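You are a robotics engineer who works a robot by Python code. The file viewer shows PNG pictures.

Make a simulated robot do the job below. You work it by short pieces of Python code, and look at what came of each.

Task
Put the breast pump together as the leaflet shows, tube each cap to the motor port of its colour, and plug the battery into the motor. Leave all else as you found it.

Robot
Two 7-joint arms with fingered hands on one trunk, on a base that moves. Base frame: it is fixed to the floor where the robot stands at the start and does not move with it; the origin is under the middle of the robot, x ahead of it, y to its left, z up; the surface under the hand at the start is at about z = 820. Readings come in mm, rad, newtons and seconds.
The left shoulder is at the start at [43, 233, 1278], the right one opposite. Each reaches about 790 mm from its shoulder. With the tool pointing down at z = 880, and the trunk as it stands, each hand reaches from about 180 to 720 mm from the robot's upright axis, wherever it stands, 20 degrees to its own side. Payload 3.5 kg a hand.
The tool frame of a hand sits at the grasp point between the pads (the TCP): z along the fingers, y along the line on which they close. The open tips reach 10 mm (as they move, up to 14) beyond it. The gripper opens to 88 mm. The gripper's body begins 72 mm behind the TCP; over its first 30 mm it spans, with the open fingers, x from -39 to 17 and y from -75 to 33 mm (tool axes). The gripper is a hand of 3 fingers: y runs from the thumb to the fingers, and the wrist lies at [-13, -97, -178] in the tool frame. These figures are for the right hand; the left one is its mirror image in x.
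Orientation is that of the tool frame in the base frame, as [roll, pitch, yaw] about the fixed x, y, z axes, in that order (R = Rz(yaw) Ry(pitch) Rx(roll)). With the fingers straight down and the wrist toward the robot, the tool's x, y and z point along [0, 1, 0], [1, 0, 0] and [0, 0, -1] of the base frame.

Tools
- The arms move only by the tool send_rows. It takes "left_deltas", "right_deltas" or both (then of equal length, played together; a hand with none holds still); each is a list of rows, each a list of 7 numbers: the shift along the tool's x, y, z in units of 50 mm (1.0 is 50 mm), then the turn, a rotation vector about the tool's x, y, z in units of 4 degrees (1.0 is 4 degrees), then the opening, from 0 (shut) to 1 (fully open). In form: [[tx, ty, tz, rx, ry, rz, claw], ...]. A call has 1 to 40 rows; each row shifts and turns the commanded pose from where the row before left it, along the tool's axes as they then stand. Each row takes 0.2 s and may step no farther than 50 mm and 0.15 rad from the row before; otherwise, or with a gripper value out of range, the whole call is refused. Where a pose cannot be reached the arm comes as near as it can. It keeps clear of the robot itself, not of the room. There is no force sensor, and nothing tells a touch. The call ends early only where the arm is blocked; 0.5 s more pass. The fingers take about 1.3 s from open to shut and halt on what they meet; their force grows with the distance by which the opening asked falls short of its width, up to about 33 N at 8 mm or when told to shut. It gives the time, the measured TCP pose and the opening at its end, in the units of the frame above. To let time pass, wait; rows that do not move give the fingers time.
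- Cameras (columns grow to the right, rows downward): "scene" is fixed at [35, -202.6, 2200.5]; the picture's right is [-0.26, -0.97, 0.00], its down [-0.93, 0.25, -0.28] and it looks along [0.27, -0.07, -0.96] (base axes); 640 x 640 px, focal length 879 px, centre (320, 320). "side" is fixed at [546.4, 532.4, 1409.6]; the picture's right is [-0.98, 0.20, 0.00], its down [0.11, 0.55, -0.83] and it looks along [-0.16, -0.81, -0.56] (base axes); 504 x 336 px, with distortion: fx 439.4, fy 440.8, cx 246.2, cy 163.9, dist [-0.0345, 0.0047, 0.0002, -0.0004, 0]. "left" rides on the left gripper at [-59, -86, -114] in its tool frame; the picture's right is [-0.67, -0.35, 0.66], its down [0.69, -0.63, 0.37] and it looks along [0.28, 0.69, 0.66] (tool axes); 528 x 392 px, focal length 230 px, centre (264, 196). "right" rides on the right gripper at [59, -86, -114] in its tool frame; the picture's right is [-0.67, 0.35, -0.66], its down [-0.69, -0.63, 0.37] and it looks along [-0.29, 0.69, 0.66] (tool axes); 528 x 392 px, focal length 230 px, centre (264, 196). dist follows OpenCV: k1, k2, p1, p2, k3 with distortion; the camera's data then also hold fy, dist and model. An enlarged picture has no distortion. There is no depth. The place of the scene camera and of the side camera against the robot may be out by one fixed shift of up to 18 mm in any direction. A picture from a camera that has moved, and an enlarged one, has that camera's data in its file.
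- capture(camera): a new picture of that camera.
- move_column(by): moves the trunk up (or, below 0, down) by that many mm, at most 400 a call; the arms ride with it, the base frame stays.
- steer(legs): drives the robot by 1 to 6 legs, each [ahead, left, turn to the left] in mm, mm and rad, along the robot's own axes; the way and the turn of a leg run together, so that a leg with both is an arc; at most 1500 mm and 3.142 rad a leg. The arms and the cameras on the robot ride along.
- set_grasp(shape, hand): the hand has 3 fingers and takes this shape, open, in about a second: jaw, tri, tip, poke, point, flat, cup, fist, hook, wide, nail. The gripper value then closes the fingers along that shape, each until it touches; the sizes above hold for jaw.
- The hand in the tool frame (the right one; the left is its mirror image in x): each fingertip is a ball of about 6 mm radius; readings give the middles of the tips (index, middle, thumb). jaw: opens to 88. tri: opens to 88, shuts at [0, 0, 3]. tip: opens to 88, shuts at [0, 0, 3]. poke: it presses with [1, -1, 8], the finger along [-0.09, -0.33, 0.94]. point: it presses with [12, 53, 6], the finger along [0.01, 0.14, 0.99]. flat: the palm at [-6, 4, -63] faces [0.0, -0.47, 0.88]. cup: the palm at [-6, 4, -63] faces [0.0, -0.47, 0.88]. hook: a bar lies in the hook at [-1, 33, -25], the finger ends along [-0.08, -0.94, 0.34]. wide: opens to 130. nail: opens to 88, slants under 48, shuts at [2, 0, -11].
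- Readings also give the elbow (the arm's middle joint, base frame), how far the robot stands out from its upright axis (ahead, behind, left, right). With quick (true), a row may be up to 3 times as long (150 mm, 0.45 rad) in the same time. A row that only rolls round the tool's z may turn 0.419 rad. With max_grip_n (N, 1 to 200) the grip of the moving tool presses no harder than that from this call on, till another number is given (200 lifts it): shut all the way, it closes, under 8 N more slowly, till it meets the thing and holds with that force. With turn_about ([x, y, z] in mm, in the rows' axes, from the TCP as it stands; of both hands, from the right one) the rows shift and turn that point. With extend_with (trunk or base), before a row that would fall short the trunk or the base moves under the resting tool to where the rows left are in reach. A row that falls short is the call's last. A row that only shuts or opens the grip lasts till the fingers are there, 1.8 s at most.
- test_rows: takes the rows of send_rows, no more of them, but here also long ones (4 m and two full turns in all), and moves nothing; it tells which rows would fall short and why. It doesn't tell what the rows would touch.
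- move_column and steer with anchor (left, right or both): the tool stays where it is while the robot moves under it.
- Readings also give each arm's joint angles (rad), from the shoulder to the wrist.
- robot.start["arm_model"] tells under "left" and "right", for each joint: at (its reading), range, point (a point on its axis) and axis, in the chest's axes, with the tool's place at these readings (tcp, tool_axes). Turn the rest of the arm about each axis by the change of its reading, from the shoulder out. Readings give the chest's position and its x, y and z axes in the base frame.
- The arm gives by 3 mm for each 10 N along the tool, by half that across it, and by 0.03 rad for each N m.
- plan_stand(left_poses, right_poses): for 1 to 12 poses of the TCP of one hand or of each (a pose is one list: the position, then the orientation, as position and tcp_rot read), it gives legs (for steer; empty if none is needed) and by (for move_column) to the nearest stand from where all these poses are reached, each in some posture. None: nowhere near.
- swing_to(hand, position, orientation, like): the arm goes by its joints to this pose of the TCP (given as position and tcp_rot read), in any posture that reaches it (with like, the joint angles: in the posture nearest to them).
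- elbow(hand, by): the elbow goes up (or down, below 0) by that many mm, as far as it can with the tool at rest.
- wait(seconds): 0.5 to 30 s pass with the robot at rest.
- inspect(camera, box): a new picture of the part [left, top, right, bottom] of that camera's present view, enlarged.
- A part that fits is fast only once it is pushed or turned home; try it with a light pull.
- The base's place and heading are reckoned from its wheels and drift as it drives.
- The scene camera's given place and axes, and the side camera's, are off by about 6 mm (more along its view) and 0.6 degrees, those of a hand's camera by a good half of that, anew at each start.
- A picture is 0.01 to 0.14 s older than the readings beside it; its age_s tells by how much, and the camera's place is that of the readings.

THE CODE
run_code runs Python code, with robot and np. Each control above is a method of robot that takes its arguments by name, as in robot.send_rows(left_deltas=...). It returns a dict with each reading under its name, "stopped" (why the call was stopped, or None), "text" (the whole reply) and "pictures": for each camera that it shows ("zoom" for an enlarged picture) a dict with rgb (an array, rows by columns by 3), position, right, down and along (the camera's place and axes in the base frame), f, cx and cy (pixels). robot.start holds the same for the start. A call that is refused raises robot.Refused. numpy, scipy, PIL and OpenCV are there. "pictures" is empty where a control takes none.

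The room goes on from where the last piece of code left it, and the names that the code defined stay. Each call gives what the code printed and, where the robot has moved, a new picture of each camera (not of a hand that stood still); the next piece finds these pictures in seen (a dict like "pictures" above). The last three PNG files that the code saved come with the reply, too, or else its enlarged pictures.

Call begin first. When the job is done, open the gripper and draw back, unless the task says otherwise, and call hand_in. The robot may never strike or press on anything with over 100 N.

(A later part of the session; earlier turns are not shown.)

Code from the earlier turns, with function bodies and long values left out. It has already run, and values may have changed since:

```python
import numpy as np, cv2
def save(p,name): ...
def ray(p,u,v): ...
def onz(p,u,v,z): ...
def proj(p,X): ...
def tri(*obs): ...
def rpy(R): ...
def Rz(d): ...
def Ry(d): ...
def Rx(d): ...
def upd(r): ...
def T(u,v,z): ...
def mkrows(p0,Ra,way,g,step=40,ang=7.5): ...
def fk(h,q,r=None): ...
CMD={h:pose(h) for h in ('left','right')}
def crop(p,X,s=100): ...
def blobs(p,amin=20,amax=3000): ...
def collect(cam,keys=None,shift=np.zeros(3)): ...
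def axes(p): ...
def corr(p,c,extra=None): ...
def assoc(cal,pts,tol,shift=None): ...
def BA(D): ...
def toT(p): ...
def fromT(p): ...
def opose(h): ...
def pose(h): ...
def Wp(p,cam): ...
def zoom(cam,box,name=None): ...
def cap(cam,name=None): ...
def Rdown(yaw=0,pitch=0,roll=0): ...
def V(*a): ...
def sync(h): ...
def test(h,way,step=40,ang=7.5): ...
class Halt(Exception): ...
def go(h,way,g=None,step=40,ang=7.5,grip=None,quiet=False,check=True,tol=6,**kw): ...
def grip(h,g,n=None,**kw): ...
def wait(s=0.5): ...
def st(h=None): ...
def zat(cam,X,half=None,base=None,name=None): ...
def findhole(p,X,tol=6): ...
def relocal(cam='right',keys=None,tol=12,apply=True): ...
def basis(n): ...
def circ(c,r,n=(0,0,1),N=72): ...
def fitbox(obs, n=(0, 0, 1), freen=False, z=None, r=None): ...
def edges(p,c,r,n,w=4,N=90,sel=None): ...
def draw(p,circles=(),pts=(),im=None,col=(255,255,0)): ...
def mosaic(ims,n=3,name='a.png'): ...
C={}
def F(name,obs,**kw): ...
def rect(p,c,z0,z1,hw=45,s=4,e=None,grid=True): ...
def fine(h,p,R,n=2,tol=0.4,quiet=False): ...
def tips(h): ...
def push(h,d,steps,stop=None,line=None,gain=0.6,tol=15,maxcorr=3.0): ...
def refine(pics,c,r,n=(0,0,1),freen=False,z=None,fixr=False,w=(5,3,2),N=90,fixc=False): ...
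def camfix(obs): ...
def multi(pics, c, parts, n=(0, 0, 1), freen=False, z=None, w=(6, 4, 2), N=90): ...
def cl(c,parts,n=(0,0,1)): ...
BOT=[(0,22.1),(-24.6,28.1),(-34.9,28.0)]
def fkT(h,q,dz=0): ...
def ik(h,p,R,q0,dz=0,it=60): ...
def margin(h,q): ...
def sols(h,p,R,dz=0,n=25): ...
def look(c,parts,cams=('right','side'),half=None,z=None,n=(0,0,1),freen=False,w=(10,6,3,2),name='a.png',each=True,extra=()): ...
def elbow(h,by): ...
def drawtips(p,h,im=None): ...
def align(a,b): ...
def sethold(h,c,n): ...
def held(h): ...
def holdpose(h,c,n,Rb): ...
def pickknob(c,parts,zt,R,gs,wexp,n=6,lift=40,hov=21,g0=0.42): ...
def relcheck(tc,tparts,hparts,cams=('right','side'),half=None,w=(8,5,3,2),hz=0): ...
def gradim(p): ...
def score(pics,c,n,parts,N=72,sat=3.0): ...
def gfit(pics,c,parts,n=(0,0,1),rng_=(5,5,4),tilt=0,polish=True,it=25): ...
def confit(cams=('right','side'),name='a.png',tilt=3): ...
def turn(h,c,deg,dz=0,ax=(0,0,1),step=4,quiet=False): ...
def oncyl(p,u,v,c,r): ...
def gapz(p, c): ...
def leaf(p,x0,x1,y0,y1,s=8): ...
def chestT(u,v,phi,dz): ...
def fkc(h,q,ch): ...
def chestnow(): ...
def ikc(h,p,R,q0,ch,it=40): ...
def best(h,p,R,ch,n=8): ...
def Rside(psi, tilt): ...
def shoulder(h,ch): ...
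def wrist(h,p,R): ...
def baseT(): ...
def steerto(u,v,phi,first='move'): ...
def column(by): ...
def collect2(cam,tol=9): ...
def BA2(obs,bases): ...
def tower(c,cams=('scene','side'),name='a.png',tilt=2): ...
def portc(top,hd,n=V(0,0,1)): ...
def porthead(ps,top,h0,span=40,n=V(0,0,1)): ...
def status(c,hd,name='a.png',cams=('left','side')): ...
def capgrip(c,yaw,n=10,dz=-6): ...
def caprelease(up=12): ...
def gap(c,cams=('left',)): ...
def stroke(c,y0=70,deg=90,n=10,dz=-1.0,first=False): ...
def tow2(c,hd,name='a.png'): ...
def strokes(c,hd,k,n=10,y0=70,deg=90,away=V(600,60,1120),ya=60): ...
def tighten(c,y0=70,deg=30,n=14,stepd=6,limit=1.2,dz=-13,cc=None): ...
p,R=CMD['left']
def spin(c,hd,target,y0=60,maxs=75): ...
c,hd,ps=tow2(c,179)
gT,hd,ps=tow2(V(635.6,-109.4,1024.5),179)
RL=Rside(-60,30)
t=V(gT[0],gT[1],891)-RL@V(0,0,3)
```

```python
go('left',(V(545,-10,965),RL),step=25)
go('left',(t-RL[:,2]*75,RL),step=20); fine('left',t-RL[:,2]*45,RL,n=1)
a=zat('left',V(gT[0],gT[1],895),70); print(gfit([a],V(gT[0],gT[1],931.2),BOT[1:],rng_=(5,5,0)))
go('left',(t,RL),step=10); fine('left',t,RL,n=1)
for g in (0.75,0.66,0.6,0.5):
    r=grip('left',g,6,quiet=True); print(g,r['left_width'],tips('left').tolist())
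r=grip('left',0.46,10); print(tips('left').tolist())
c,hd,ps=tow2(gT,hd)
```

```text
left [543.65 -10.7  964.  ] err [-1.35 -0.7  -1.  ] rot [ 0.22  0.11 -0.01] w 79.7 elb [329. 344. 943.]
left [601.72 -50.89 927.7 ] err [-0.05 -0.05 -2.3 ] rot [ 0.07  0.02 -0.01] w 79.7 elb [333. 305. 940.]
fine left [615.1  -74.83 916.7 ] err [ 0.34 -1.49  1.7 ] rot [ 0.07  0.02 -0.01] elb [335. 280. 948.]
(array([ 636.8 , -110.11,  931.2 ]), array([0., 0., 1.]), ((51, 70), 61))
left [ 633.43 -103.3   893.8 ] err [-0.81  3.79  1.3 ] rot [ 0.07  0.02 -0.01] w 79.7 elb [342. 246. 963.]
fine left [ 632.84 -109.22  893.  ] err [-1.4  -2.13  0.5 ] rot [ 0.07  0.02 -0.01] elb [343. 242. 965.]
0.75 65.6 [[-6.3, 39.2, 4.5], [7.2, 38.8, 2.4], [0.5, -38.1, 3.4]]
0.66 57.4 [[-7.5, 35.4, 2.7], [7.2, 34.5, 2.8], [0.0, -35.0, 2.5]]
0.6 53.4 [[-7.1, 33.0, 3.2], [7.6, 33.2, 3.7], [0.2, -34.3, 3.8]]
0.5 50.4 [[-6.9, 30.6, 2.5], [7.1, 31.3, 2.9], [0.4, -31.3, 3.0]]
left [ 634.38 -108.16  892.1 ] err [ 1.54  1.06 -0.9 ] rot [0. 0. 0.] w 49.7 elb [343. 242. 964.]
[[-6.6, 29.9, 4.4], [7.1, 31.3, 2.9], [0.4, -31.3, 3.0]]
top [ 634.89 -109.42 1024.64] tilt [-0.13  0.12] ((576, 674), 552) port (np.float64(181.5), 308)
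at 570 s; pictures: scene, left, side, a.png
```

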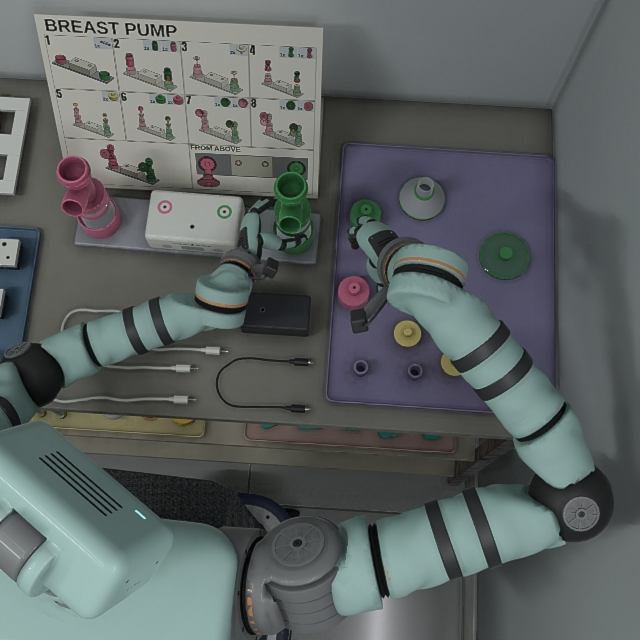

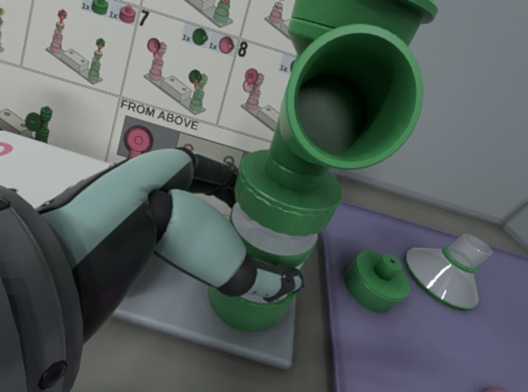

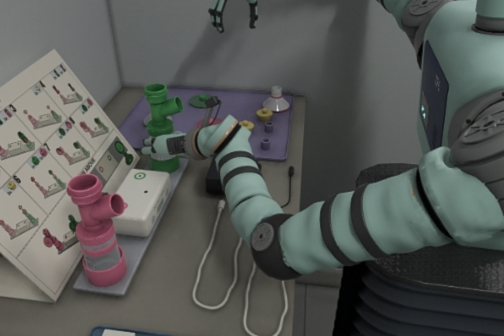

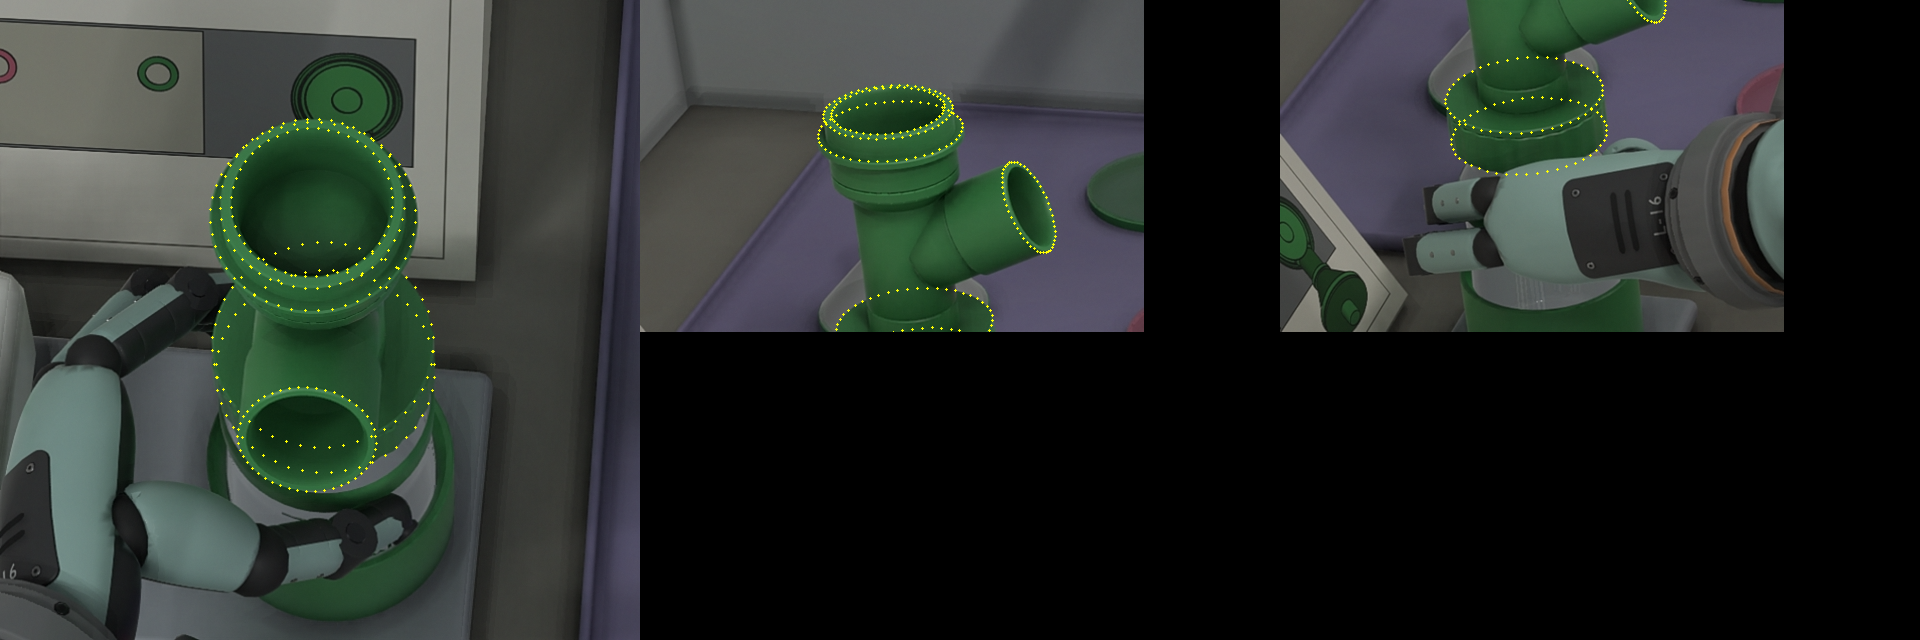

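```python
AW=V(560,-280,1120)
go('right',(V(600,-180,1100),Rdown(50)))
print(test('right',[(V(c[0],c[1],1085),Rdown(60)),(V(c[0],c[1],1015),None),(None,Rdown(15)),(None,Rdown(-30))]))
c,hd=strokes(c,hd,3,y0=60,away=AW,ya=40)
c,hd,ps=tow2(c,hd)
```

```text
right [ 603.9  -177.46 1099.5 ] err [ 3.9   2.54 -0.5 ] rot [ 0.08 -0.22  0.24] w 57.1 elb [ 317. -378. 1150.]
every row is in reach
grip 42.5 [[7.8, 27.5, 2.4], [-6.9, 27.5, 2.2], [1.2, -28.6, 3.3]]
meas [ 635.19 -110.2  1016.  ] lag 0.3 side [-1.12  0.78  0.  ] rot [-0.1   0.06 -0.11] w 41.5 tipz [2.4 3.2 2.2]
right [ 634.09 -110.69 1014.5 ] err [-1.98 -0.01 -0.7 ] rot [ 0.02 -0.07  0.08] w 40.9 elb [ 341. -345. 1124.]
right [ 636.16 -111.45 1015.2 ] err [ 0.04 -1.16  0.5 ] rot [ 0.09 -0.19 -0.13] w 40.6 elb [ 371. -304. 1156.]
left [ 634.77 -108.97  893.4 ] [[-7.1, 29.8, 2.6], [7.5, 30.5, 3.2], [-1.3, -30.1, 2.9]] right [[6.9, 25.7, 2.4], [-7.5, 25.9, 3.2], [1.3, -27.5, 2.2]]
grip 43.3 [[8.1, 28.0, 3.1], [-6.9, 28.4, 3.1], [0.7, -28.0, 2.9]]
meas [ 633.77 -110.38 1017.1 ] lag 1.1 side [0.06 0.13 0.  ] rot [ 0.1  -0.06  0.06] w 43.3 tipz [3.1 3.1 2.9]
right [ 633.99 -110.09 1017.2 ] err [0.51 0.11 1.7 ] rot [-0.1  -0.08 -0.09] w 43.3 elb [ 345. -345. 1125.]
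right [ 632.77 -108.71 1016.4 ] err [-0.76  1.11  1.4 ] rot [-0.33  0.34  0.05] w 43.3 elb [ 372. -303. 1158.]
left [ 634.23 -108.95  892.1 ] [[-8.4, 29.4, 3.9], [8.5, 30.5, 2.9], [0.1, -31.2, 2.3]] right [[7.2, 27.9, 2.9], [-6.3, 28.2, 2.8], [0.7, -28.0, 2.9]]
grip 42.2 [[8.6, 28.0, 2.9], [-8.4, 26.5, 2.7], [-0.3, -26.7, 2.1]]
meas [ 632.53 -109.54 1017.6 ] lag 1.8 side [-1.27  0.3   0.  ] rot [0.08 0.02 0.11] w 43.8 tipz [3.  2.4 2.1]
right [ 633.6  -109.27 1017.2 ] err [0.04 0.26 1.9 ] rot [ 0.14 -0.09  0.08] w 42.8 elb [ 344. -342. 1117.]
right [ 633.95 -109.68 1018.6 ] err [ 0.34 -0.52  3.8 ] rot [ 0.09 -0.18 -0.07] w 42.3 elb [ 375. -301. 1154.]
left [ 634.1  -108.89  892.2 ] [[-7.5, 30.3, 4.7], [7.7, 30.8, 3.4], [-0.2, -31.1, 2.4]] right [[6.9, 28.5, 3.3], [-8.0, 26.7, 3.3], [-0.4, -27.9, 2.1]]
top [ 635.31 -108.4  1021.87] tilt [0.05 0.49] ((601, 702), 563) port (np.float64(280.5), 126)
at 620 s; pictures: scene, right, side, a.png
```

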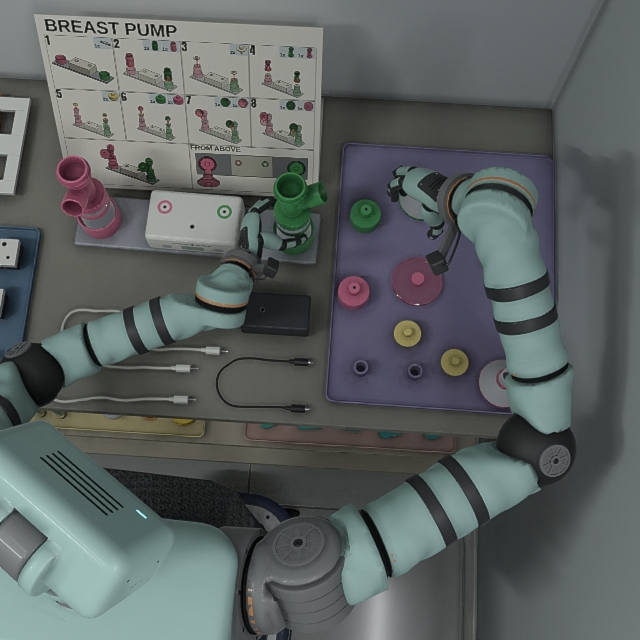

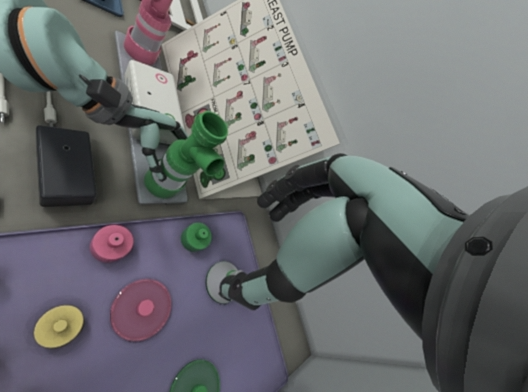

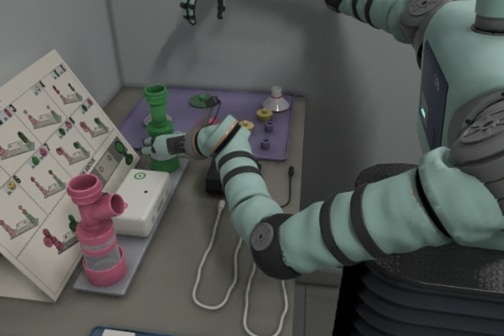

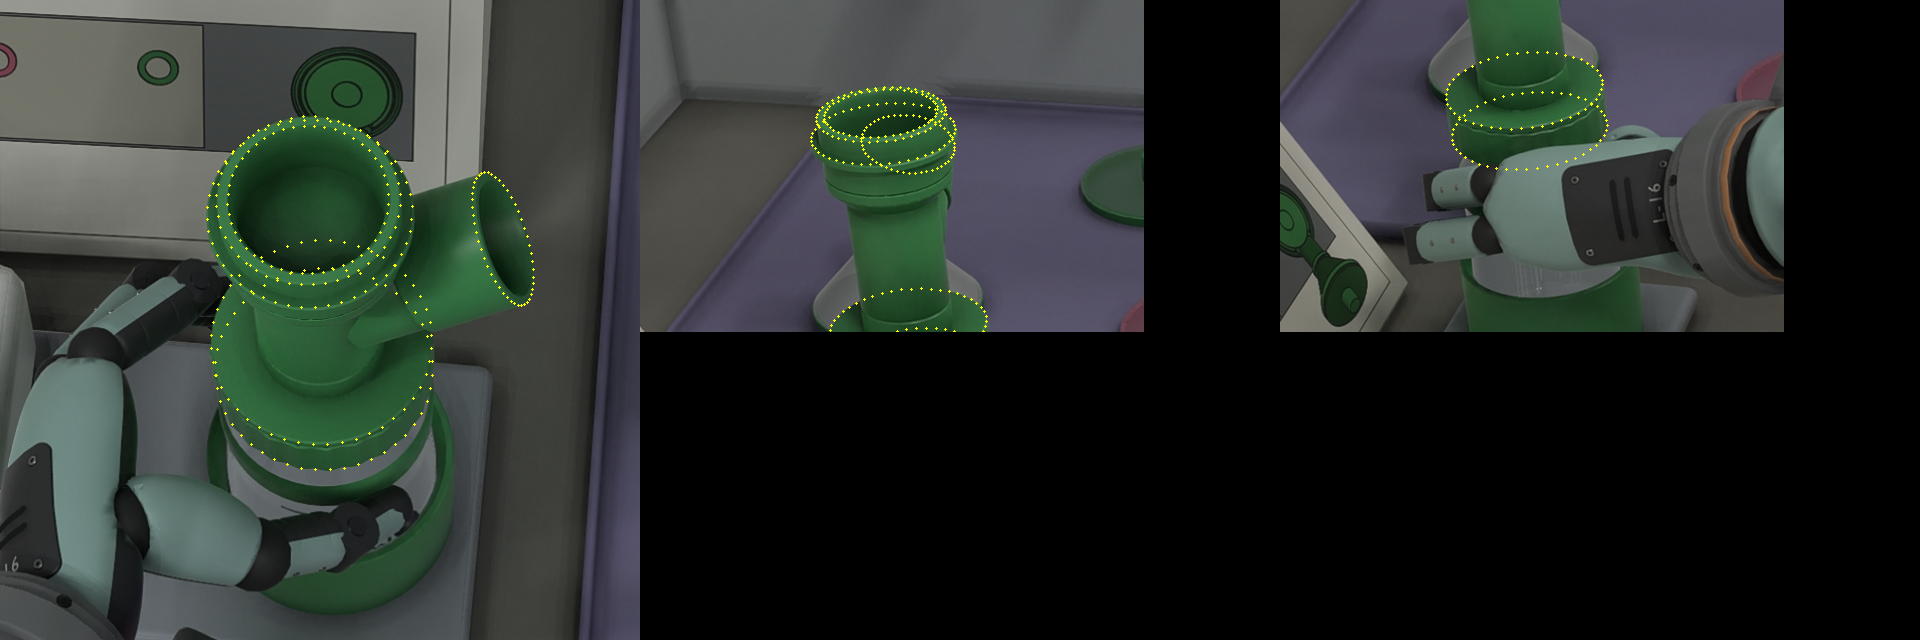

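```python
c,hd=strokes(c,hd,2,y0=60,away=AW,ya=40)
c,hd,ps=tow2(c,hd)
```

```text
grip 42.5 [[7.3, 27.8, 2.9], [-7.9, 27.7, 2.7], [0.2, -28.7, 1.8]]
meas [ 634.08 -109.42 1015.1 ] lag 0.6 side [-1.48 -0.62  0.  ] rot [ 0.05 -0.03  0.11] w 42.8 tipz [2.9 2.7 1.8]
right [ 634.75 -110.46 1014.  ] err [-0.57 -1.96  0.  ] rot [-0.26 -0.13  0.25] w 42.4 elb [ 344. -330. 1096.]
right [ 635.35 -110.04 1013.8 ] err [-0.03 -1.92  0.3 ] rot [-0.31  0.04  0.39] w 42.1 elb [ 372. -293. 1125.]
left [ 634.18 -109.71  892.  ] [[-7.8, 29.7, 3.0], [8.6, 31.0, 3.7], [-0.4, -31.2, 2.2]] right [[7.3, 27.8, 2.9], [-7.8, 27.3, 3.4], [0.2, -28.7, 1.8]]
grip 42.3 [[8.5, 27.7, 2.6], [-7.8, 27.7, 2.9], [0.6, -27.5, 1.7]]
meas [ 636.75 -108.29 1015.  ] lag 2.4 side [0.09 0.35 0.  ] rot [ 0.05 -0.16 -0.  ] w 42.1 tipz [2.6 2.9 3.5]
right [ 635.19 -107.45 1013.2 ] err [-1.24  0.88  1.1 ] rot [ 0.12 -0.45  0.08] w 42.0 elb [ 344. -330. 1092.]
right [ 635.26 -107.64 1013.1 ] err [-1.22  0.31  1.5 ] rot [ 0.09 -0.19  0.27] w 41.7 elb [ 372. -292. 1117.]
left [ 634.18 -109.71  891.9 ] [[-7.8, 29.7, 3.0], [8.0, 31.2, 2.6], [0.5, -29.2, 1.3]] right [[8.0, 26.6, 3.4], [-6.3, 27.6, 3.4], [-0.9, -28.0, 2.1]]
top [ 635.54 -105.31 1020.23] tilt [0.22 1.43] ((611, 698), 553) port (np.float64(106.0), 352)
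at 653 s; pictures: scene, side, a.png
```

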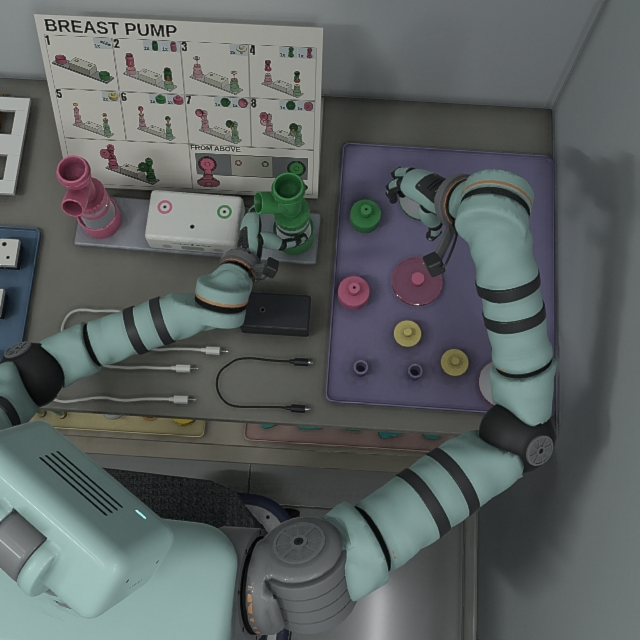

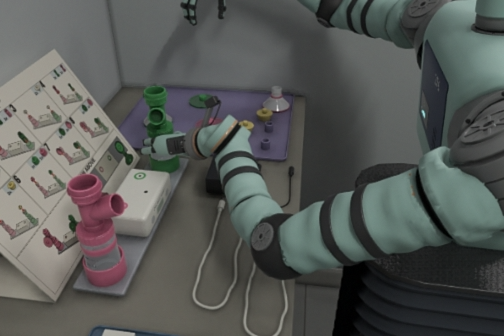

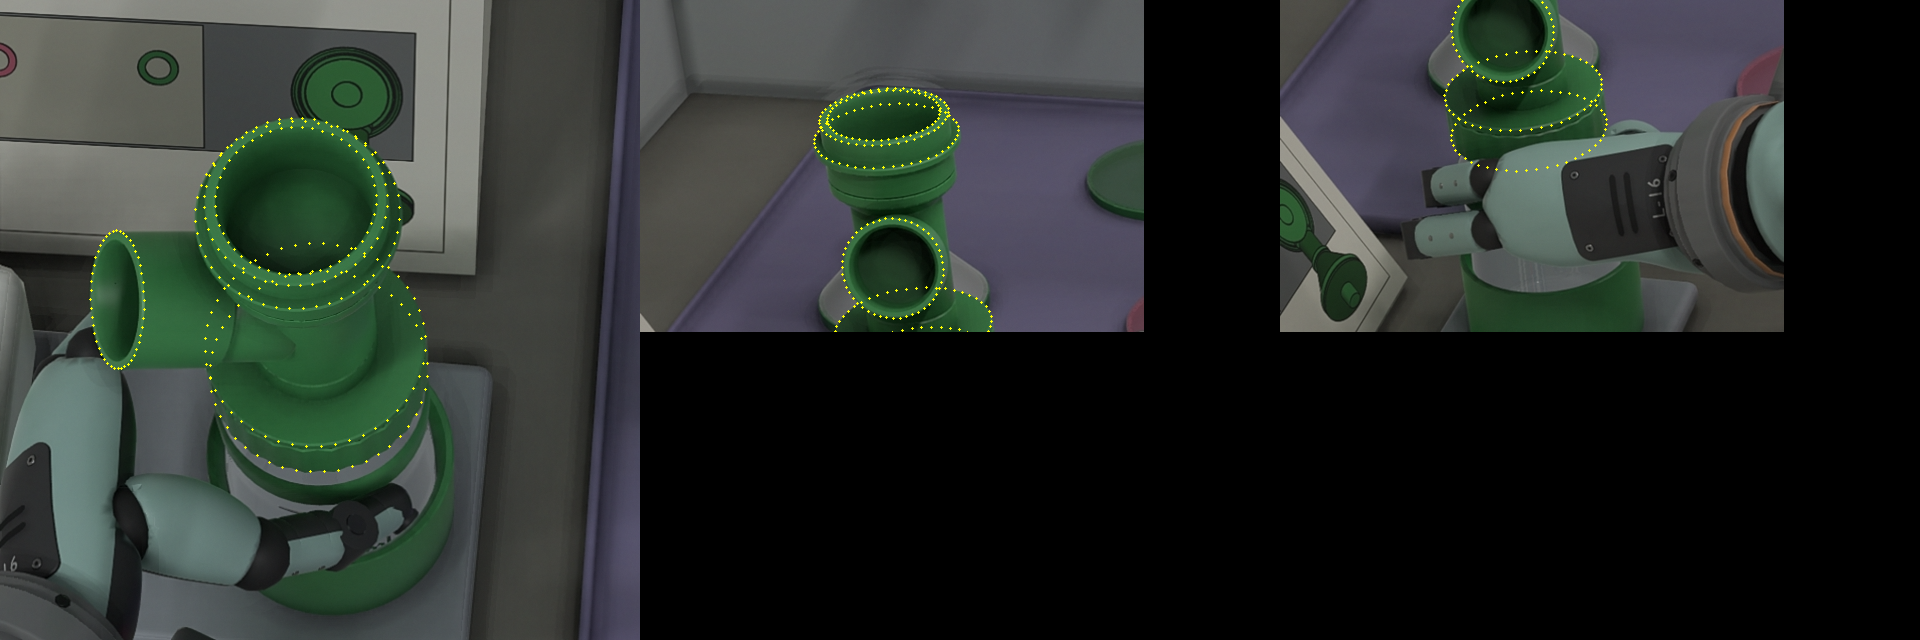

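```python
grip('left',0.44,12,quiet=True)
tighten(c,y0=52,deg=96,stepd=8,limit=0.9,cc=V(634.8,-108.5,0))
caprelease(45); go('right',(AW,Rdown(40)),quiet=True)
c,hd,ps=tow2(V(635,-107,1019.3),30)
```

```text
grip 37.1 [[7.3, 26.6, 3.9], [-7.2, 23.6, 2.8], [0.0, -24.6, 2.5]]
right [ 635.12 -109.06 1004.9 ] err [-0.49  0.02  0.2 ] rot [ 0.23 -0.18  0.06] w 37.2 elb [ 350. -300. 1057.]
0 yaw lag -0.08 left rot [ 0.07  0.11 -0.04] R tips [ 8.1 -6.8 -0.2] L tips z [2.6 2.7 2.3] 36.5 47.4
1 yaw lag -0.16 left rot [ 0.07  0.11 -0.04] R tips [ 7.3 -6.8  1.3] L tips z [2.6 2.7 2.3] 37.0 47.4
2 yaw lag -0.01 left rot [ 0.07  0.11 -0.04] R tips [ 6.4 -6.8  1.3] L tips z [2.1 2.7 2.3] 36.7 47.5
3 yaw lag -0.03 left rot [ 0.07  0.11 -0.04] R tips [ 6.4 -6.8 -0.6] L tips z [2.1 2.7 2.3] 36.2 47.5
4 yaw lag -0.05 left rot [ 0.07  0.11 -0.04] R tips [ 6.4 -6.8 -0.6] L tips z [1.7 2.7 2.4] 36.2 47.5
5 yaw lag -0.24 left rot [ 0.07  0.11 -0.04] R tips [ 6.7 -6.8 -0.6] L tips z [1.7 2.7 2.4] 36.2 47.4
6 yaw lag 0.02 left rot [ 0.07  0.11 -0.04] R tips [ 6.7 -6.8 -0.6] L tips z [1.7 2.7 1.6] 36.2 47.4
7 yaw lag 0.11 left rot [ 0.07  0.11 -0.16] R tips [ 6.7 -6.8 -1.4] L tips z [1.7 2.7 1.6] 36.3 47.0
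8 yaw lag 0.38 left rot [-0.04  0.18 -0.3 ] R tips [ 6.7 -6.8 -1. ] L tips z [1.7 2.7 1.6] 36.3 47.1
9 yaw lag 0.42 left rot [-0.05  0.2  -0.58] R tips [ 6.7 -6.8 -1. ] L tips z [3.6 2.7 2. ] 36.6 47.2
10 yaw lag 0.57 left rot [-0.04  0.07 -0.66] R tips [ 6.7 -6.8 -1. ] L tips z [3.4 4.  2. ] 36.6 47.4
11 yaw lag 0.60 left rot [ 0.01 -0.02 -0.75] R tips [ 8.  -6.8 -0.9] L tips z [3.4 4.  1.9] 36.3 47.0
top [ 635.93 -102.14 1019.76] tilt [0.43 2.45] ((627, 719), 519) port (np.float64(29.5), 233)
at 683 s; pictures: scene, side, a.png
```

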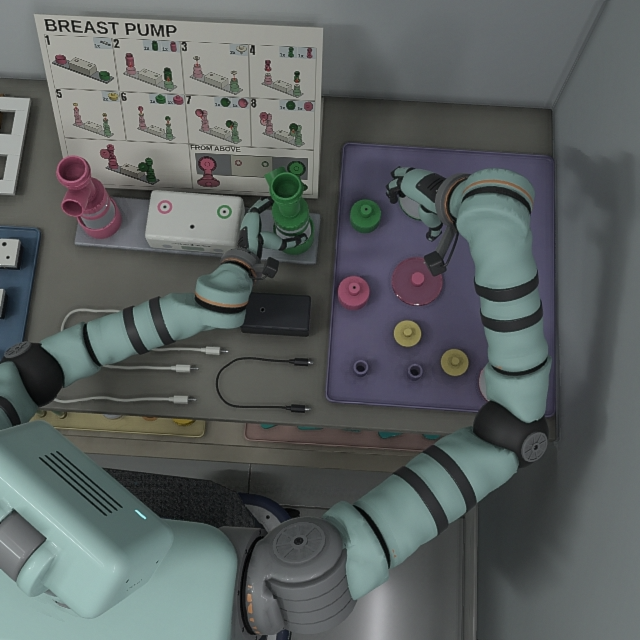

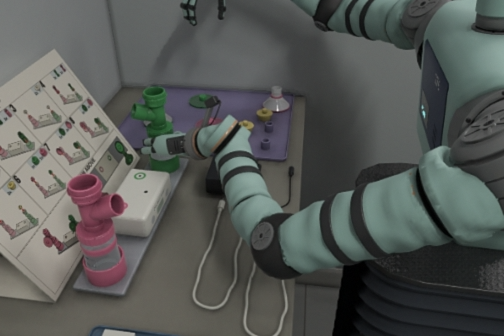

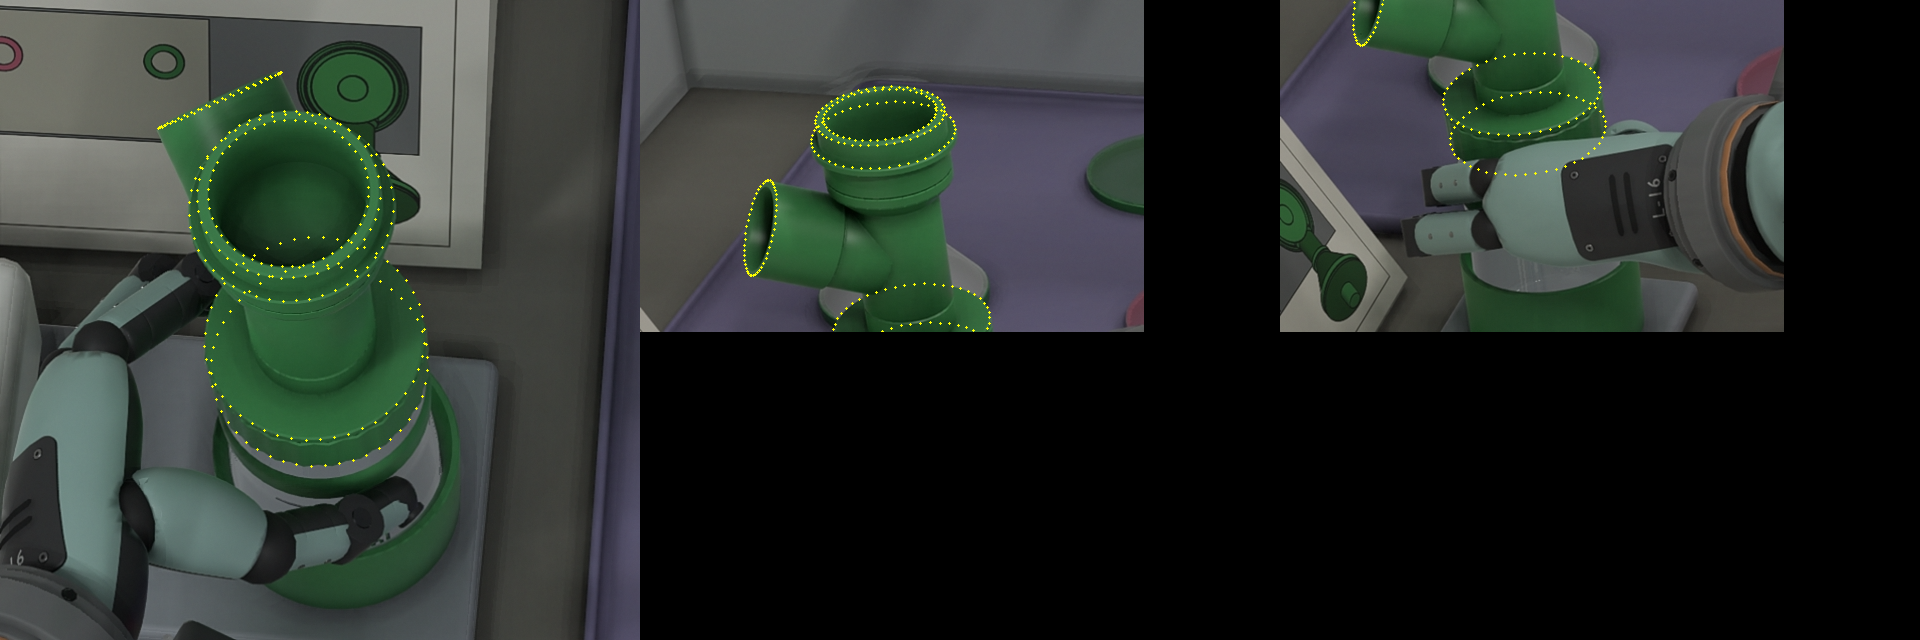

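```python
tighten(c,y0=-25+0,deg=18,stepd=6,limit=1.1,cc=V(635,-108,0),n=15)
caprelease(45); go('right',(AW,Rdown(40)),quiet=True)
c,hd,ps=tow2(V(635,-104,1019.3),hd-4,name='b.png')
grip('left',0.62,quiet=True); grip('left',0.9,quiet=True); sync('left')
p,R=CMD['left']; go('left',(p-R[:,2]*95,None),step=15)
c,hd,ps=tow2(V(635,-108,1019.0),hd)
```

```text
grip 38.1 [[7.8, 25.2, 3.1], [-6.6, 27.6, 2.9], [-0.3, -24.0, 2.6]]
right [ 634.85 -108.31 1006.1 ] err [ 0.6  -1.13  0.7 ] rot [-0.03 -0.06 -0.  ] w 37.7 elb [ 368. -296. 1107.]
0 yaw lag 0.27 left rot [-0.04 -0.05 -0.12] R tips [ 7.8 -7.6 -2. ] L tips z [3.1 4.3 3.3] 37.5 47.3
1 yaw lag 0.60 left rot [-0.01  0.02 -0.57] R tips [ 8.1 -7.  -2. ] L tips z [3.1 4.3 1.8] 37.5 47.3
2 yaw lag 0.41 left rot [ 0.18 -0.09 -0.79] R tips [ 8.1 -7.   0. ] L tips z [3.1 4.3 1.8] 36.5 47.3
top [ 634.13 -104.76 1019.34] tilt [-0.22  1.21] ((610, 714), 563) port (np.float64(28.5), 271)
left [592.42 -37.82 940.5 ] err [-0.94 -0.24 -0.42] rot [0. 0. 0.] w 79.7 elb [331. 311. 936.]
top [ 634.44 -108.06 1019.03] tilt [-0.01  0.04] ((586, 684), 550) port (np.float64(28.0), 282)
at 706 s; pictures: scene, left, side, b.png, a.png
```

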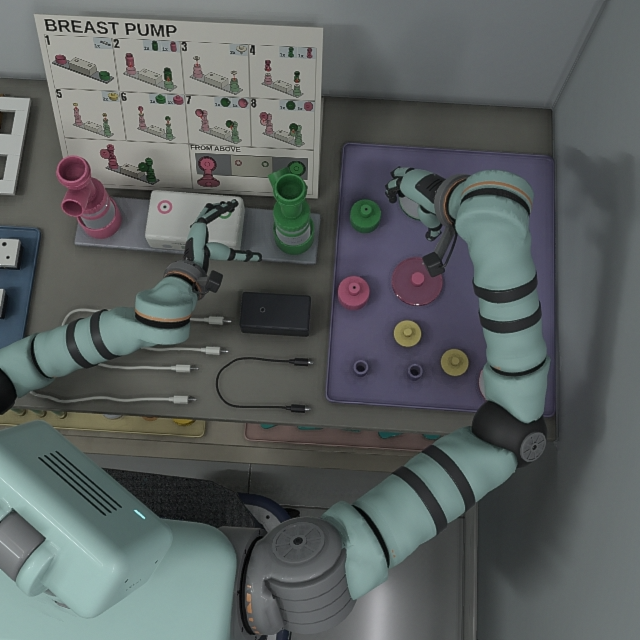

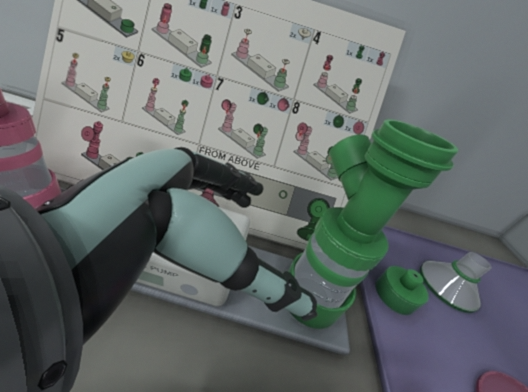

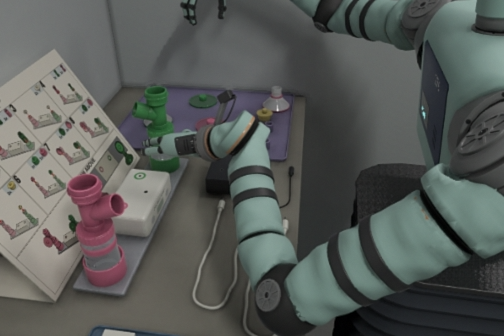

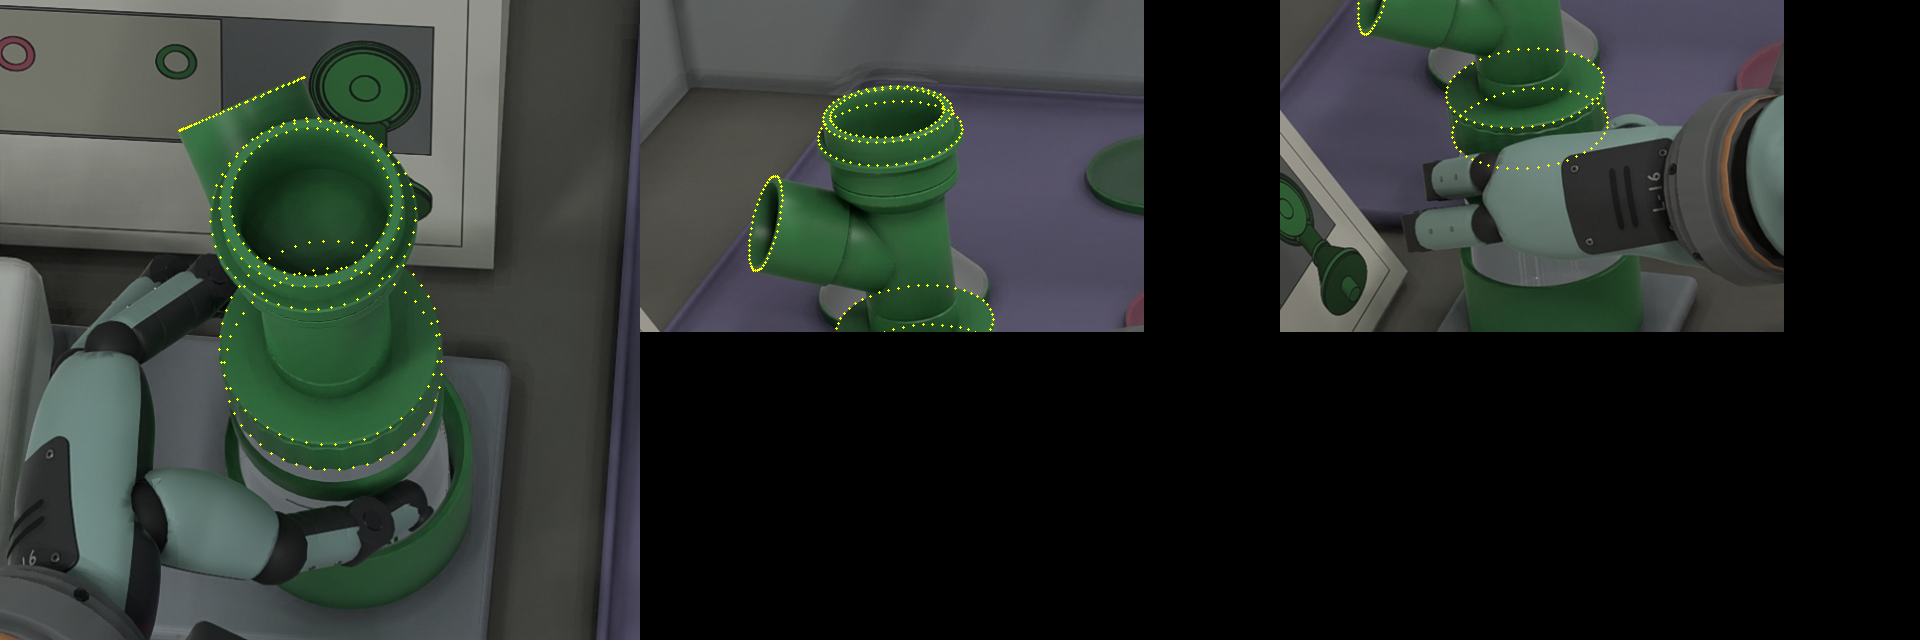

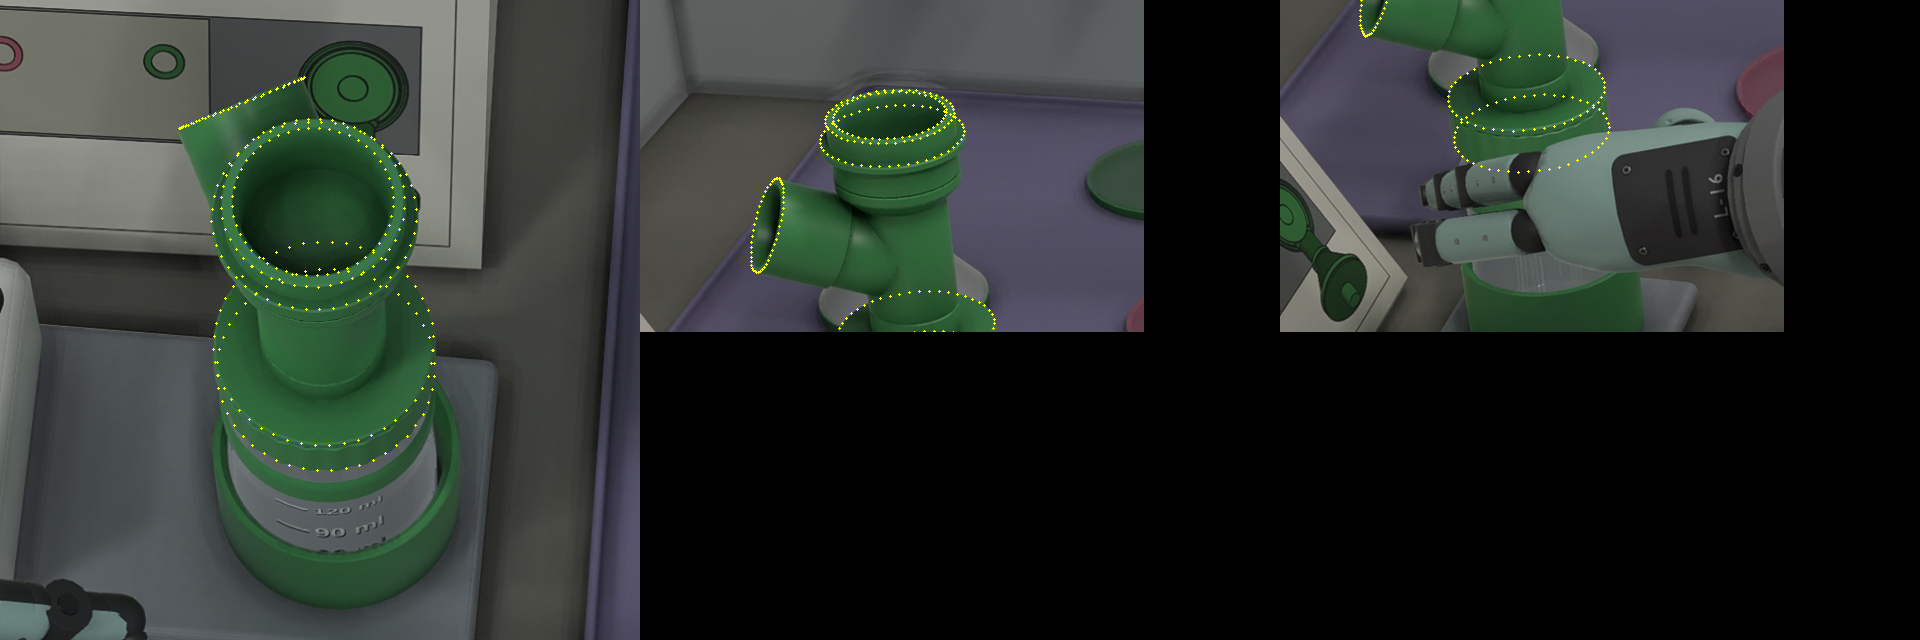

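```python
go('left',[(V(520,40,1000),Rside(-55,45))]); go('left',(V(440,250,1060),Rdown(-30))); st('left')
spin(c,hd,178.7,y0=55)
go('right',(AW,Rdown(40)),quiet=True)
gT,hd,ps=tow2(c,179)
for k in('y1','y2'):
    cc=C[k][0]
    for y in(0,20,40): print(k,y,test('right',[(V(500,-300,1000),Rdown(y)),(V(cc[0],cc[1],920),Rdown(y)),(V(cc[0],cc[1],cc[2]+9),None)])[:150])
```

```text
left [ 520.1    41.36 1000.  ] err [0.1  1.36 0.  ] rot [-0.25 -0.2  -0.04] w 79.7 elb [299. 287. 911.]
left [ 440.08  250.8  1057.7 ] err [ 0.08  0.8  -2.3 ] rot [-0.02 -0.03 -0.03] w 79.7 elb [ 307.  507. 1035.]
left [ 440.08  250.8  1057.7 ] x [0.5  0.87 0.  ] y [ 0.87 -0.5   0.  ] z [ 0. -0. -1.] w 79.7 J [ 0.79  0.92 -0.04  2.44  2.12 -2.38  1.55] el [ 307.  507. 1035.]
grip 43.3 [[7.6, 27.8, 3.0], [-8.0, 28.0, 3.5], [-0.1, -27.8, 1.4]]
right [ 635.46 -108.52 1011.1 ] err [-0.43 -0.86 -1.8 ] rot [ 0.37 -0.16 -0.19] w 43.2 elb [ 358. -274. 1047.]
grip 43.7 [[6.5, 28.0, 3.6], [-7.9, 26.9, 3.1], [-0.7, -27.6, 3.5]]
right [ 634.13 -105.6  1015.6 ] err [0.34 0.89 1.6 ] rot [ 0.15 -0.1  -0.42] w 43.1 elb [ 363. -270. 1047.]
grip 42.5 [[7.2, 25.6, 3.5], [-7.5, 25.2, 2.9], [-0.5, -30.2, 2.9]]
right [ 635.28 -106.47 1014.8 ] err [1.28 0.9  1.6 ] rot [ 0.03 -0.13  0.04] w 42.6 elb [ 359. -266. 1045.]
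top [ 633.   -109.41 1019.03] tilt [-0.07  0.07] ((581, 673), 554) port (np.float64(181.5), 289)
y1 0 every row is in reach
y1 20 every row is in reach
y1 40 every row is in reach
y2 0 every row is in reach
y2 20 every row is in reach
y2 40 every row is in reach
at 751 s; pictures: scene, left, side, a.png
```

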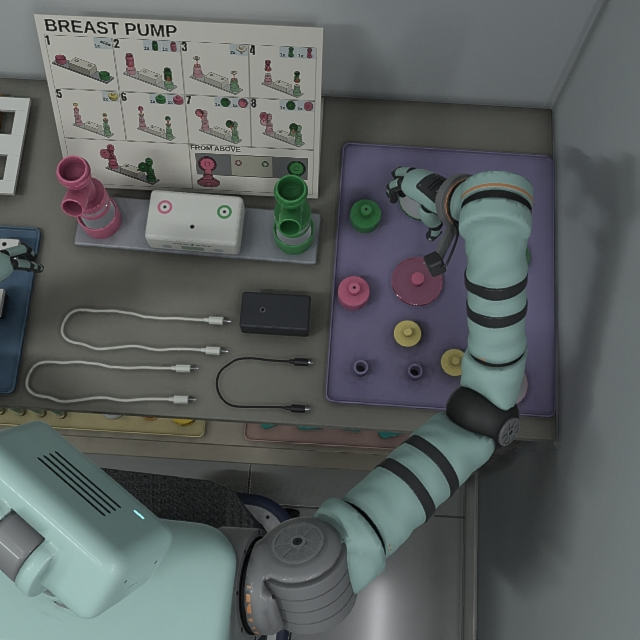

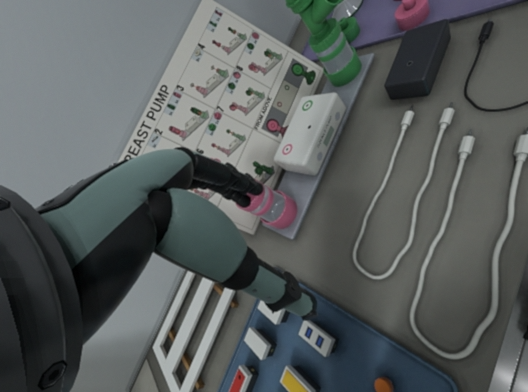

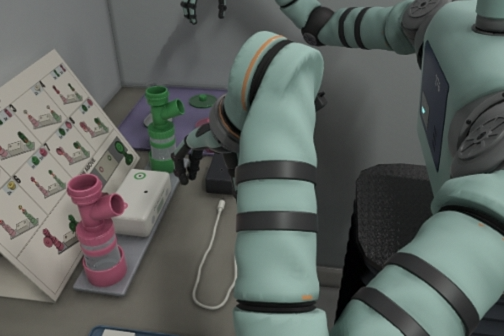

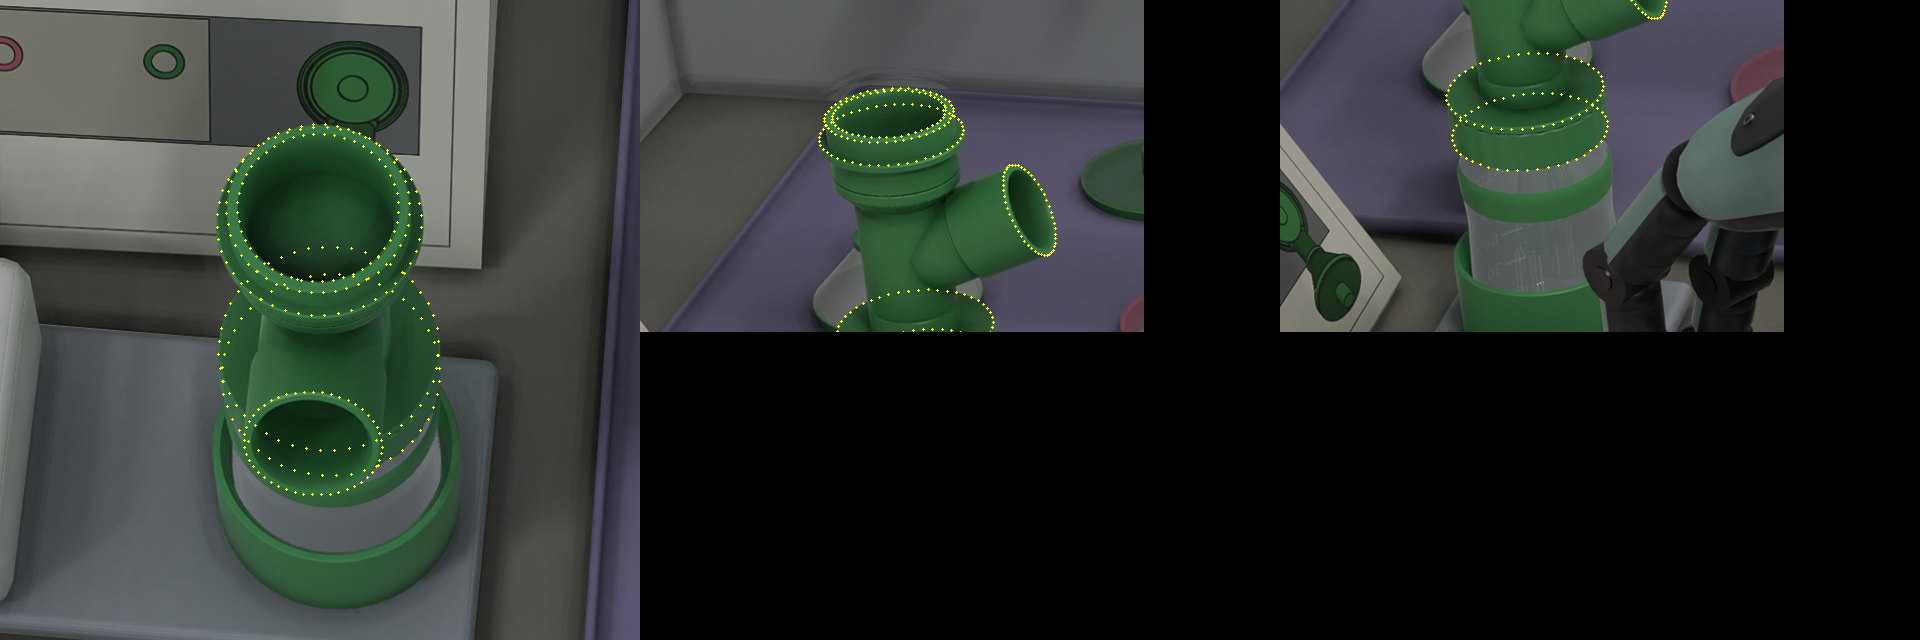

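```python
column(100)
steerto(10,60,32)
go('right',(V(540,-60,1120),Rdown(20))); wait(0.5)
relocal(tol=14)
for k in('y1','y2'):
    cc=C[k][0]
    for y in(0,20,40): print(k,y,test('right',[(V(500,-300,1060),Rdown(y)),(V(cc[0],cc[1],920),Rdown(y)),(V(cc[0],cc[1],cc[2]+9),None)])[:150])
st('right')
```

```text
chest [  26.21   70.48 1255.1 ] [-332.0, 123.0]
left [ 439.38  250.67 1156.7 ] x [ 0.5   0.87 -0.  ] y [ 0.87 -0.5  -0.  ] z [-0.01 -0.   -1.  ] w 79.7 J [ 1.03  1.43 -0.65  2.36  1.79 -1.48  1.18] el [ 241.  564. 1283.]
right [ 559.49 -279.86 1218.8 ] x [-0.64  0.77  0.  ] y [ 0.77  0.64 -0.  ] z [-0.  0. -1.] w 56.7 J [ 1.11  1.21 -0.48  1.45  2.19 -1.76  0.26] el [ 247. -415. 1263.]
base (array([10.18, 54.45,  0.  ]), np.float64(31.497158267225164)) [588.0, 247.0, 570.0, 547.0]
left [ 240.51  431.39 1156.9 ] x [-0.07  1.    0.  ] y [ 1.    0.07 -0.  ] z [-0. -0. -1.] w 79.7 J [ 1.03  1.43 -0.65  2.36  1.8  -1.48  1.19] el [-102.  580. 1286.]
right [ 635.94   57.39 1220.7 ] x [-0.96  0.28  0.  ] y [0.28 0.96 0.  ] z [-0.  0. -1.] w 56.7 J [ 1.11  1.21 -0.47  1.45  2.19 -1.76  0.26] el [ 454. -228. 1264.]
right [ 538.01  -60.39 1119.2 ] err [-1.99 -0.39 -0.8 ] rot [ 0.04  0.23 -0.01] w 56.7 elb [ 327. -362. 1360.]
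pp [-1.51 -4.02  0.  ]
gp [-2.04 -3.87  0.  ]
bj [-2. -3.  0.]
pc [-2.82 -2.91  0.  ]
mj [-1.67 -3.76  0.  ]
gc [-3.28 -3.4   0.  ]
fix deg 0.28296079550243414 t [1.92 0.52 0.  ] res [0.31 0.2  0.28 0.31 0.19 0.5 ]
y1 0 every row is in reach
y1 20 every row is in reach
y1 40 every row is in reach
y2 0 every row is in reach
y2 20 every row is in reach
y2 40 every row is in reach
right [ 540.63  -56.86 1119.6 ] x [-0.35  0.94  0.  ] y [ 0.94  0.35 -0.  ] z [-0.  0. -1.] w 56.7 J [ 0.43  1.93 -0.4   2.3   1.55 -1.14  1.44] el [ 331. -360. 1360.]
at 758 s; pictures: scene, right, left, side, 1759_zoom.png, 1760_zoom.png, 1761_zoom.png
```

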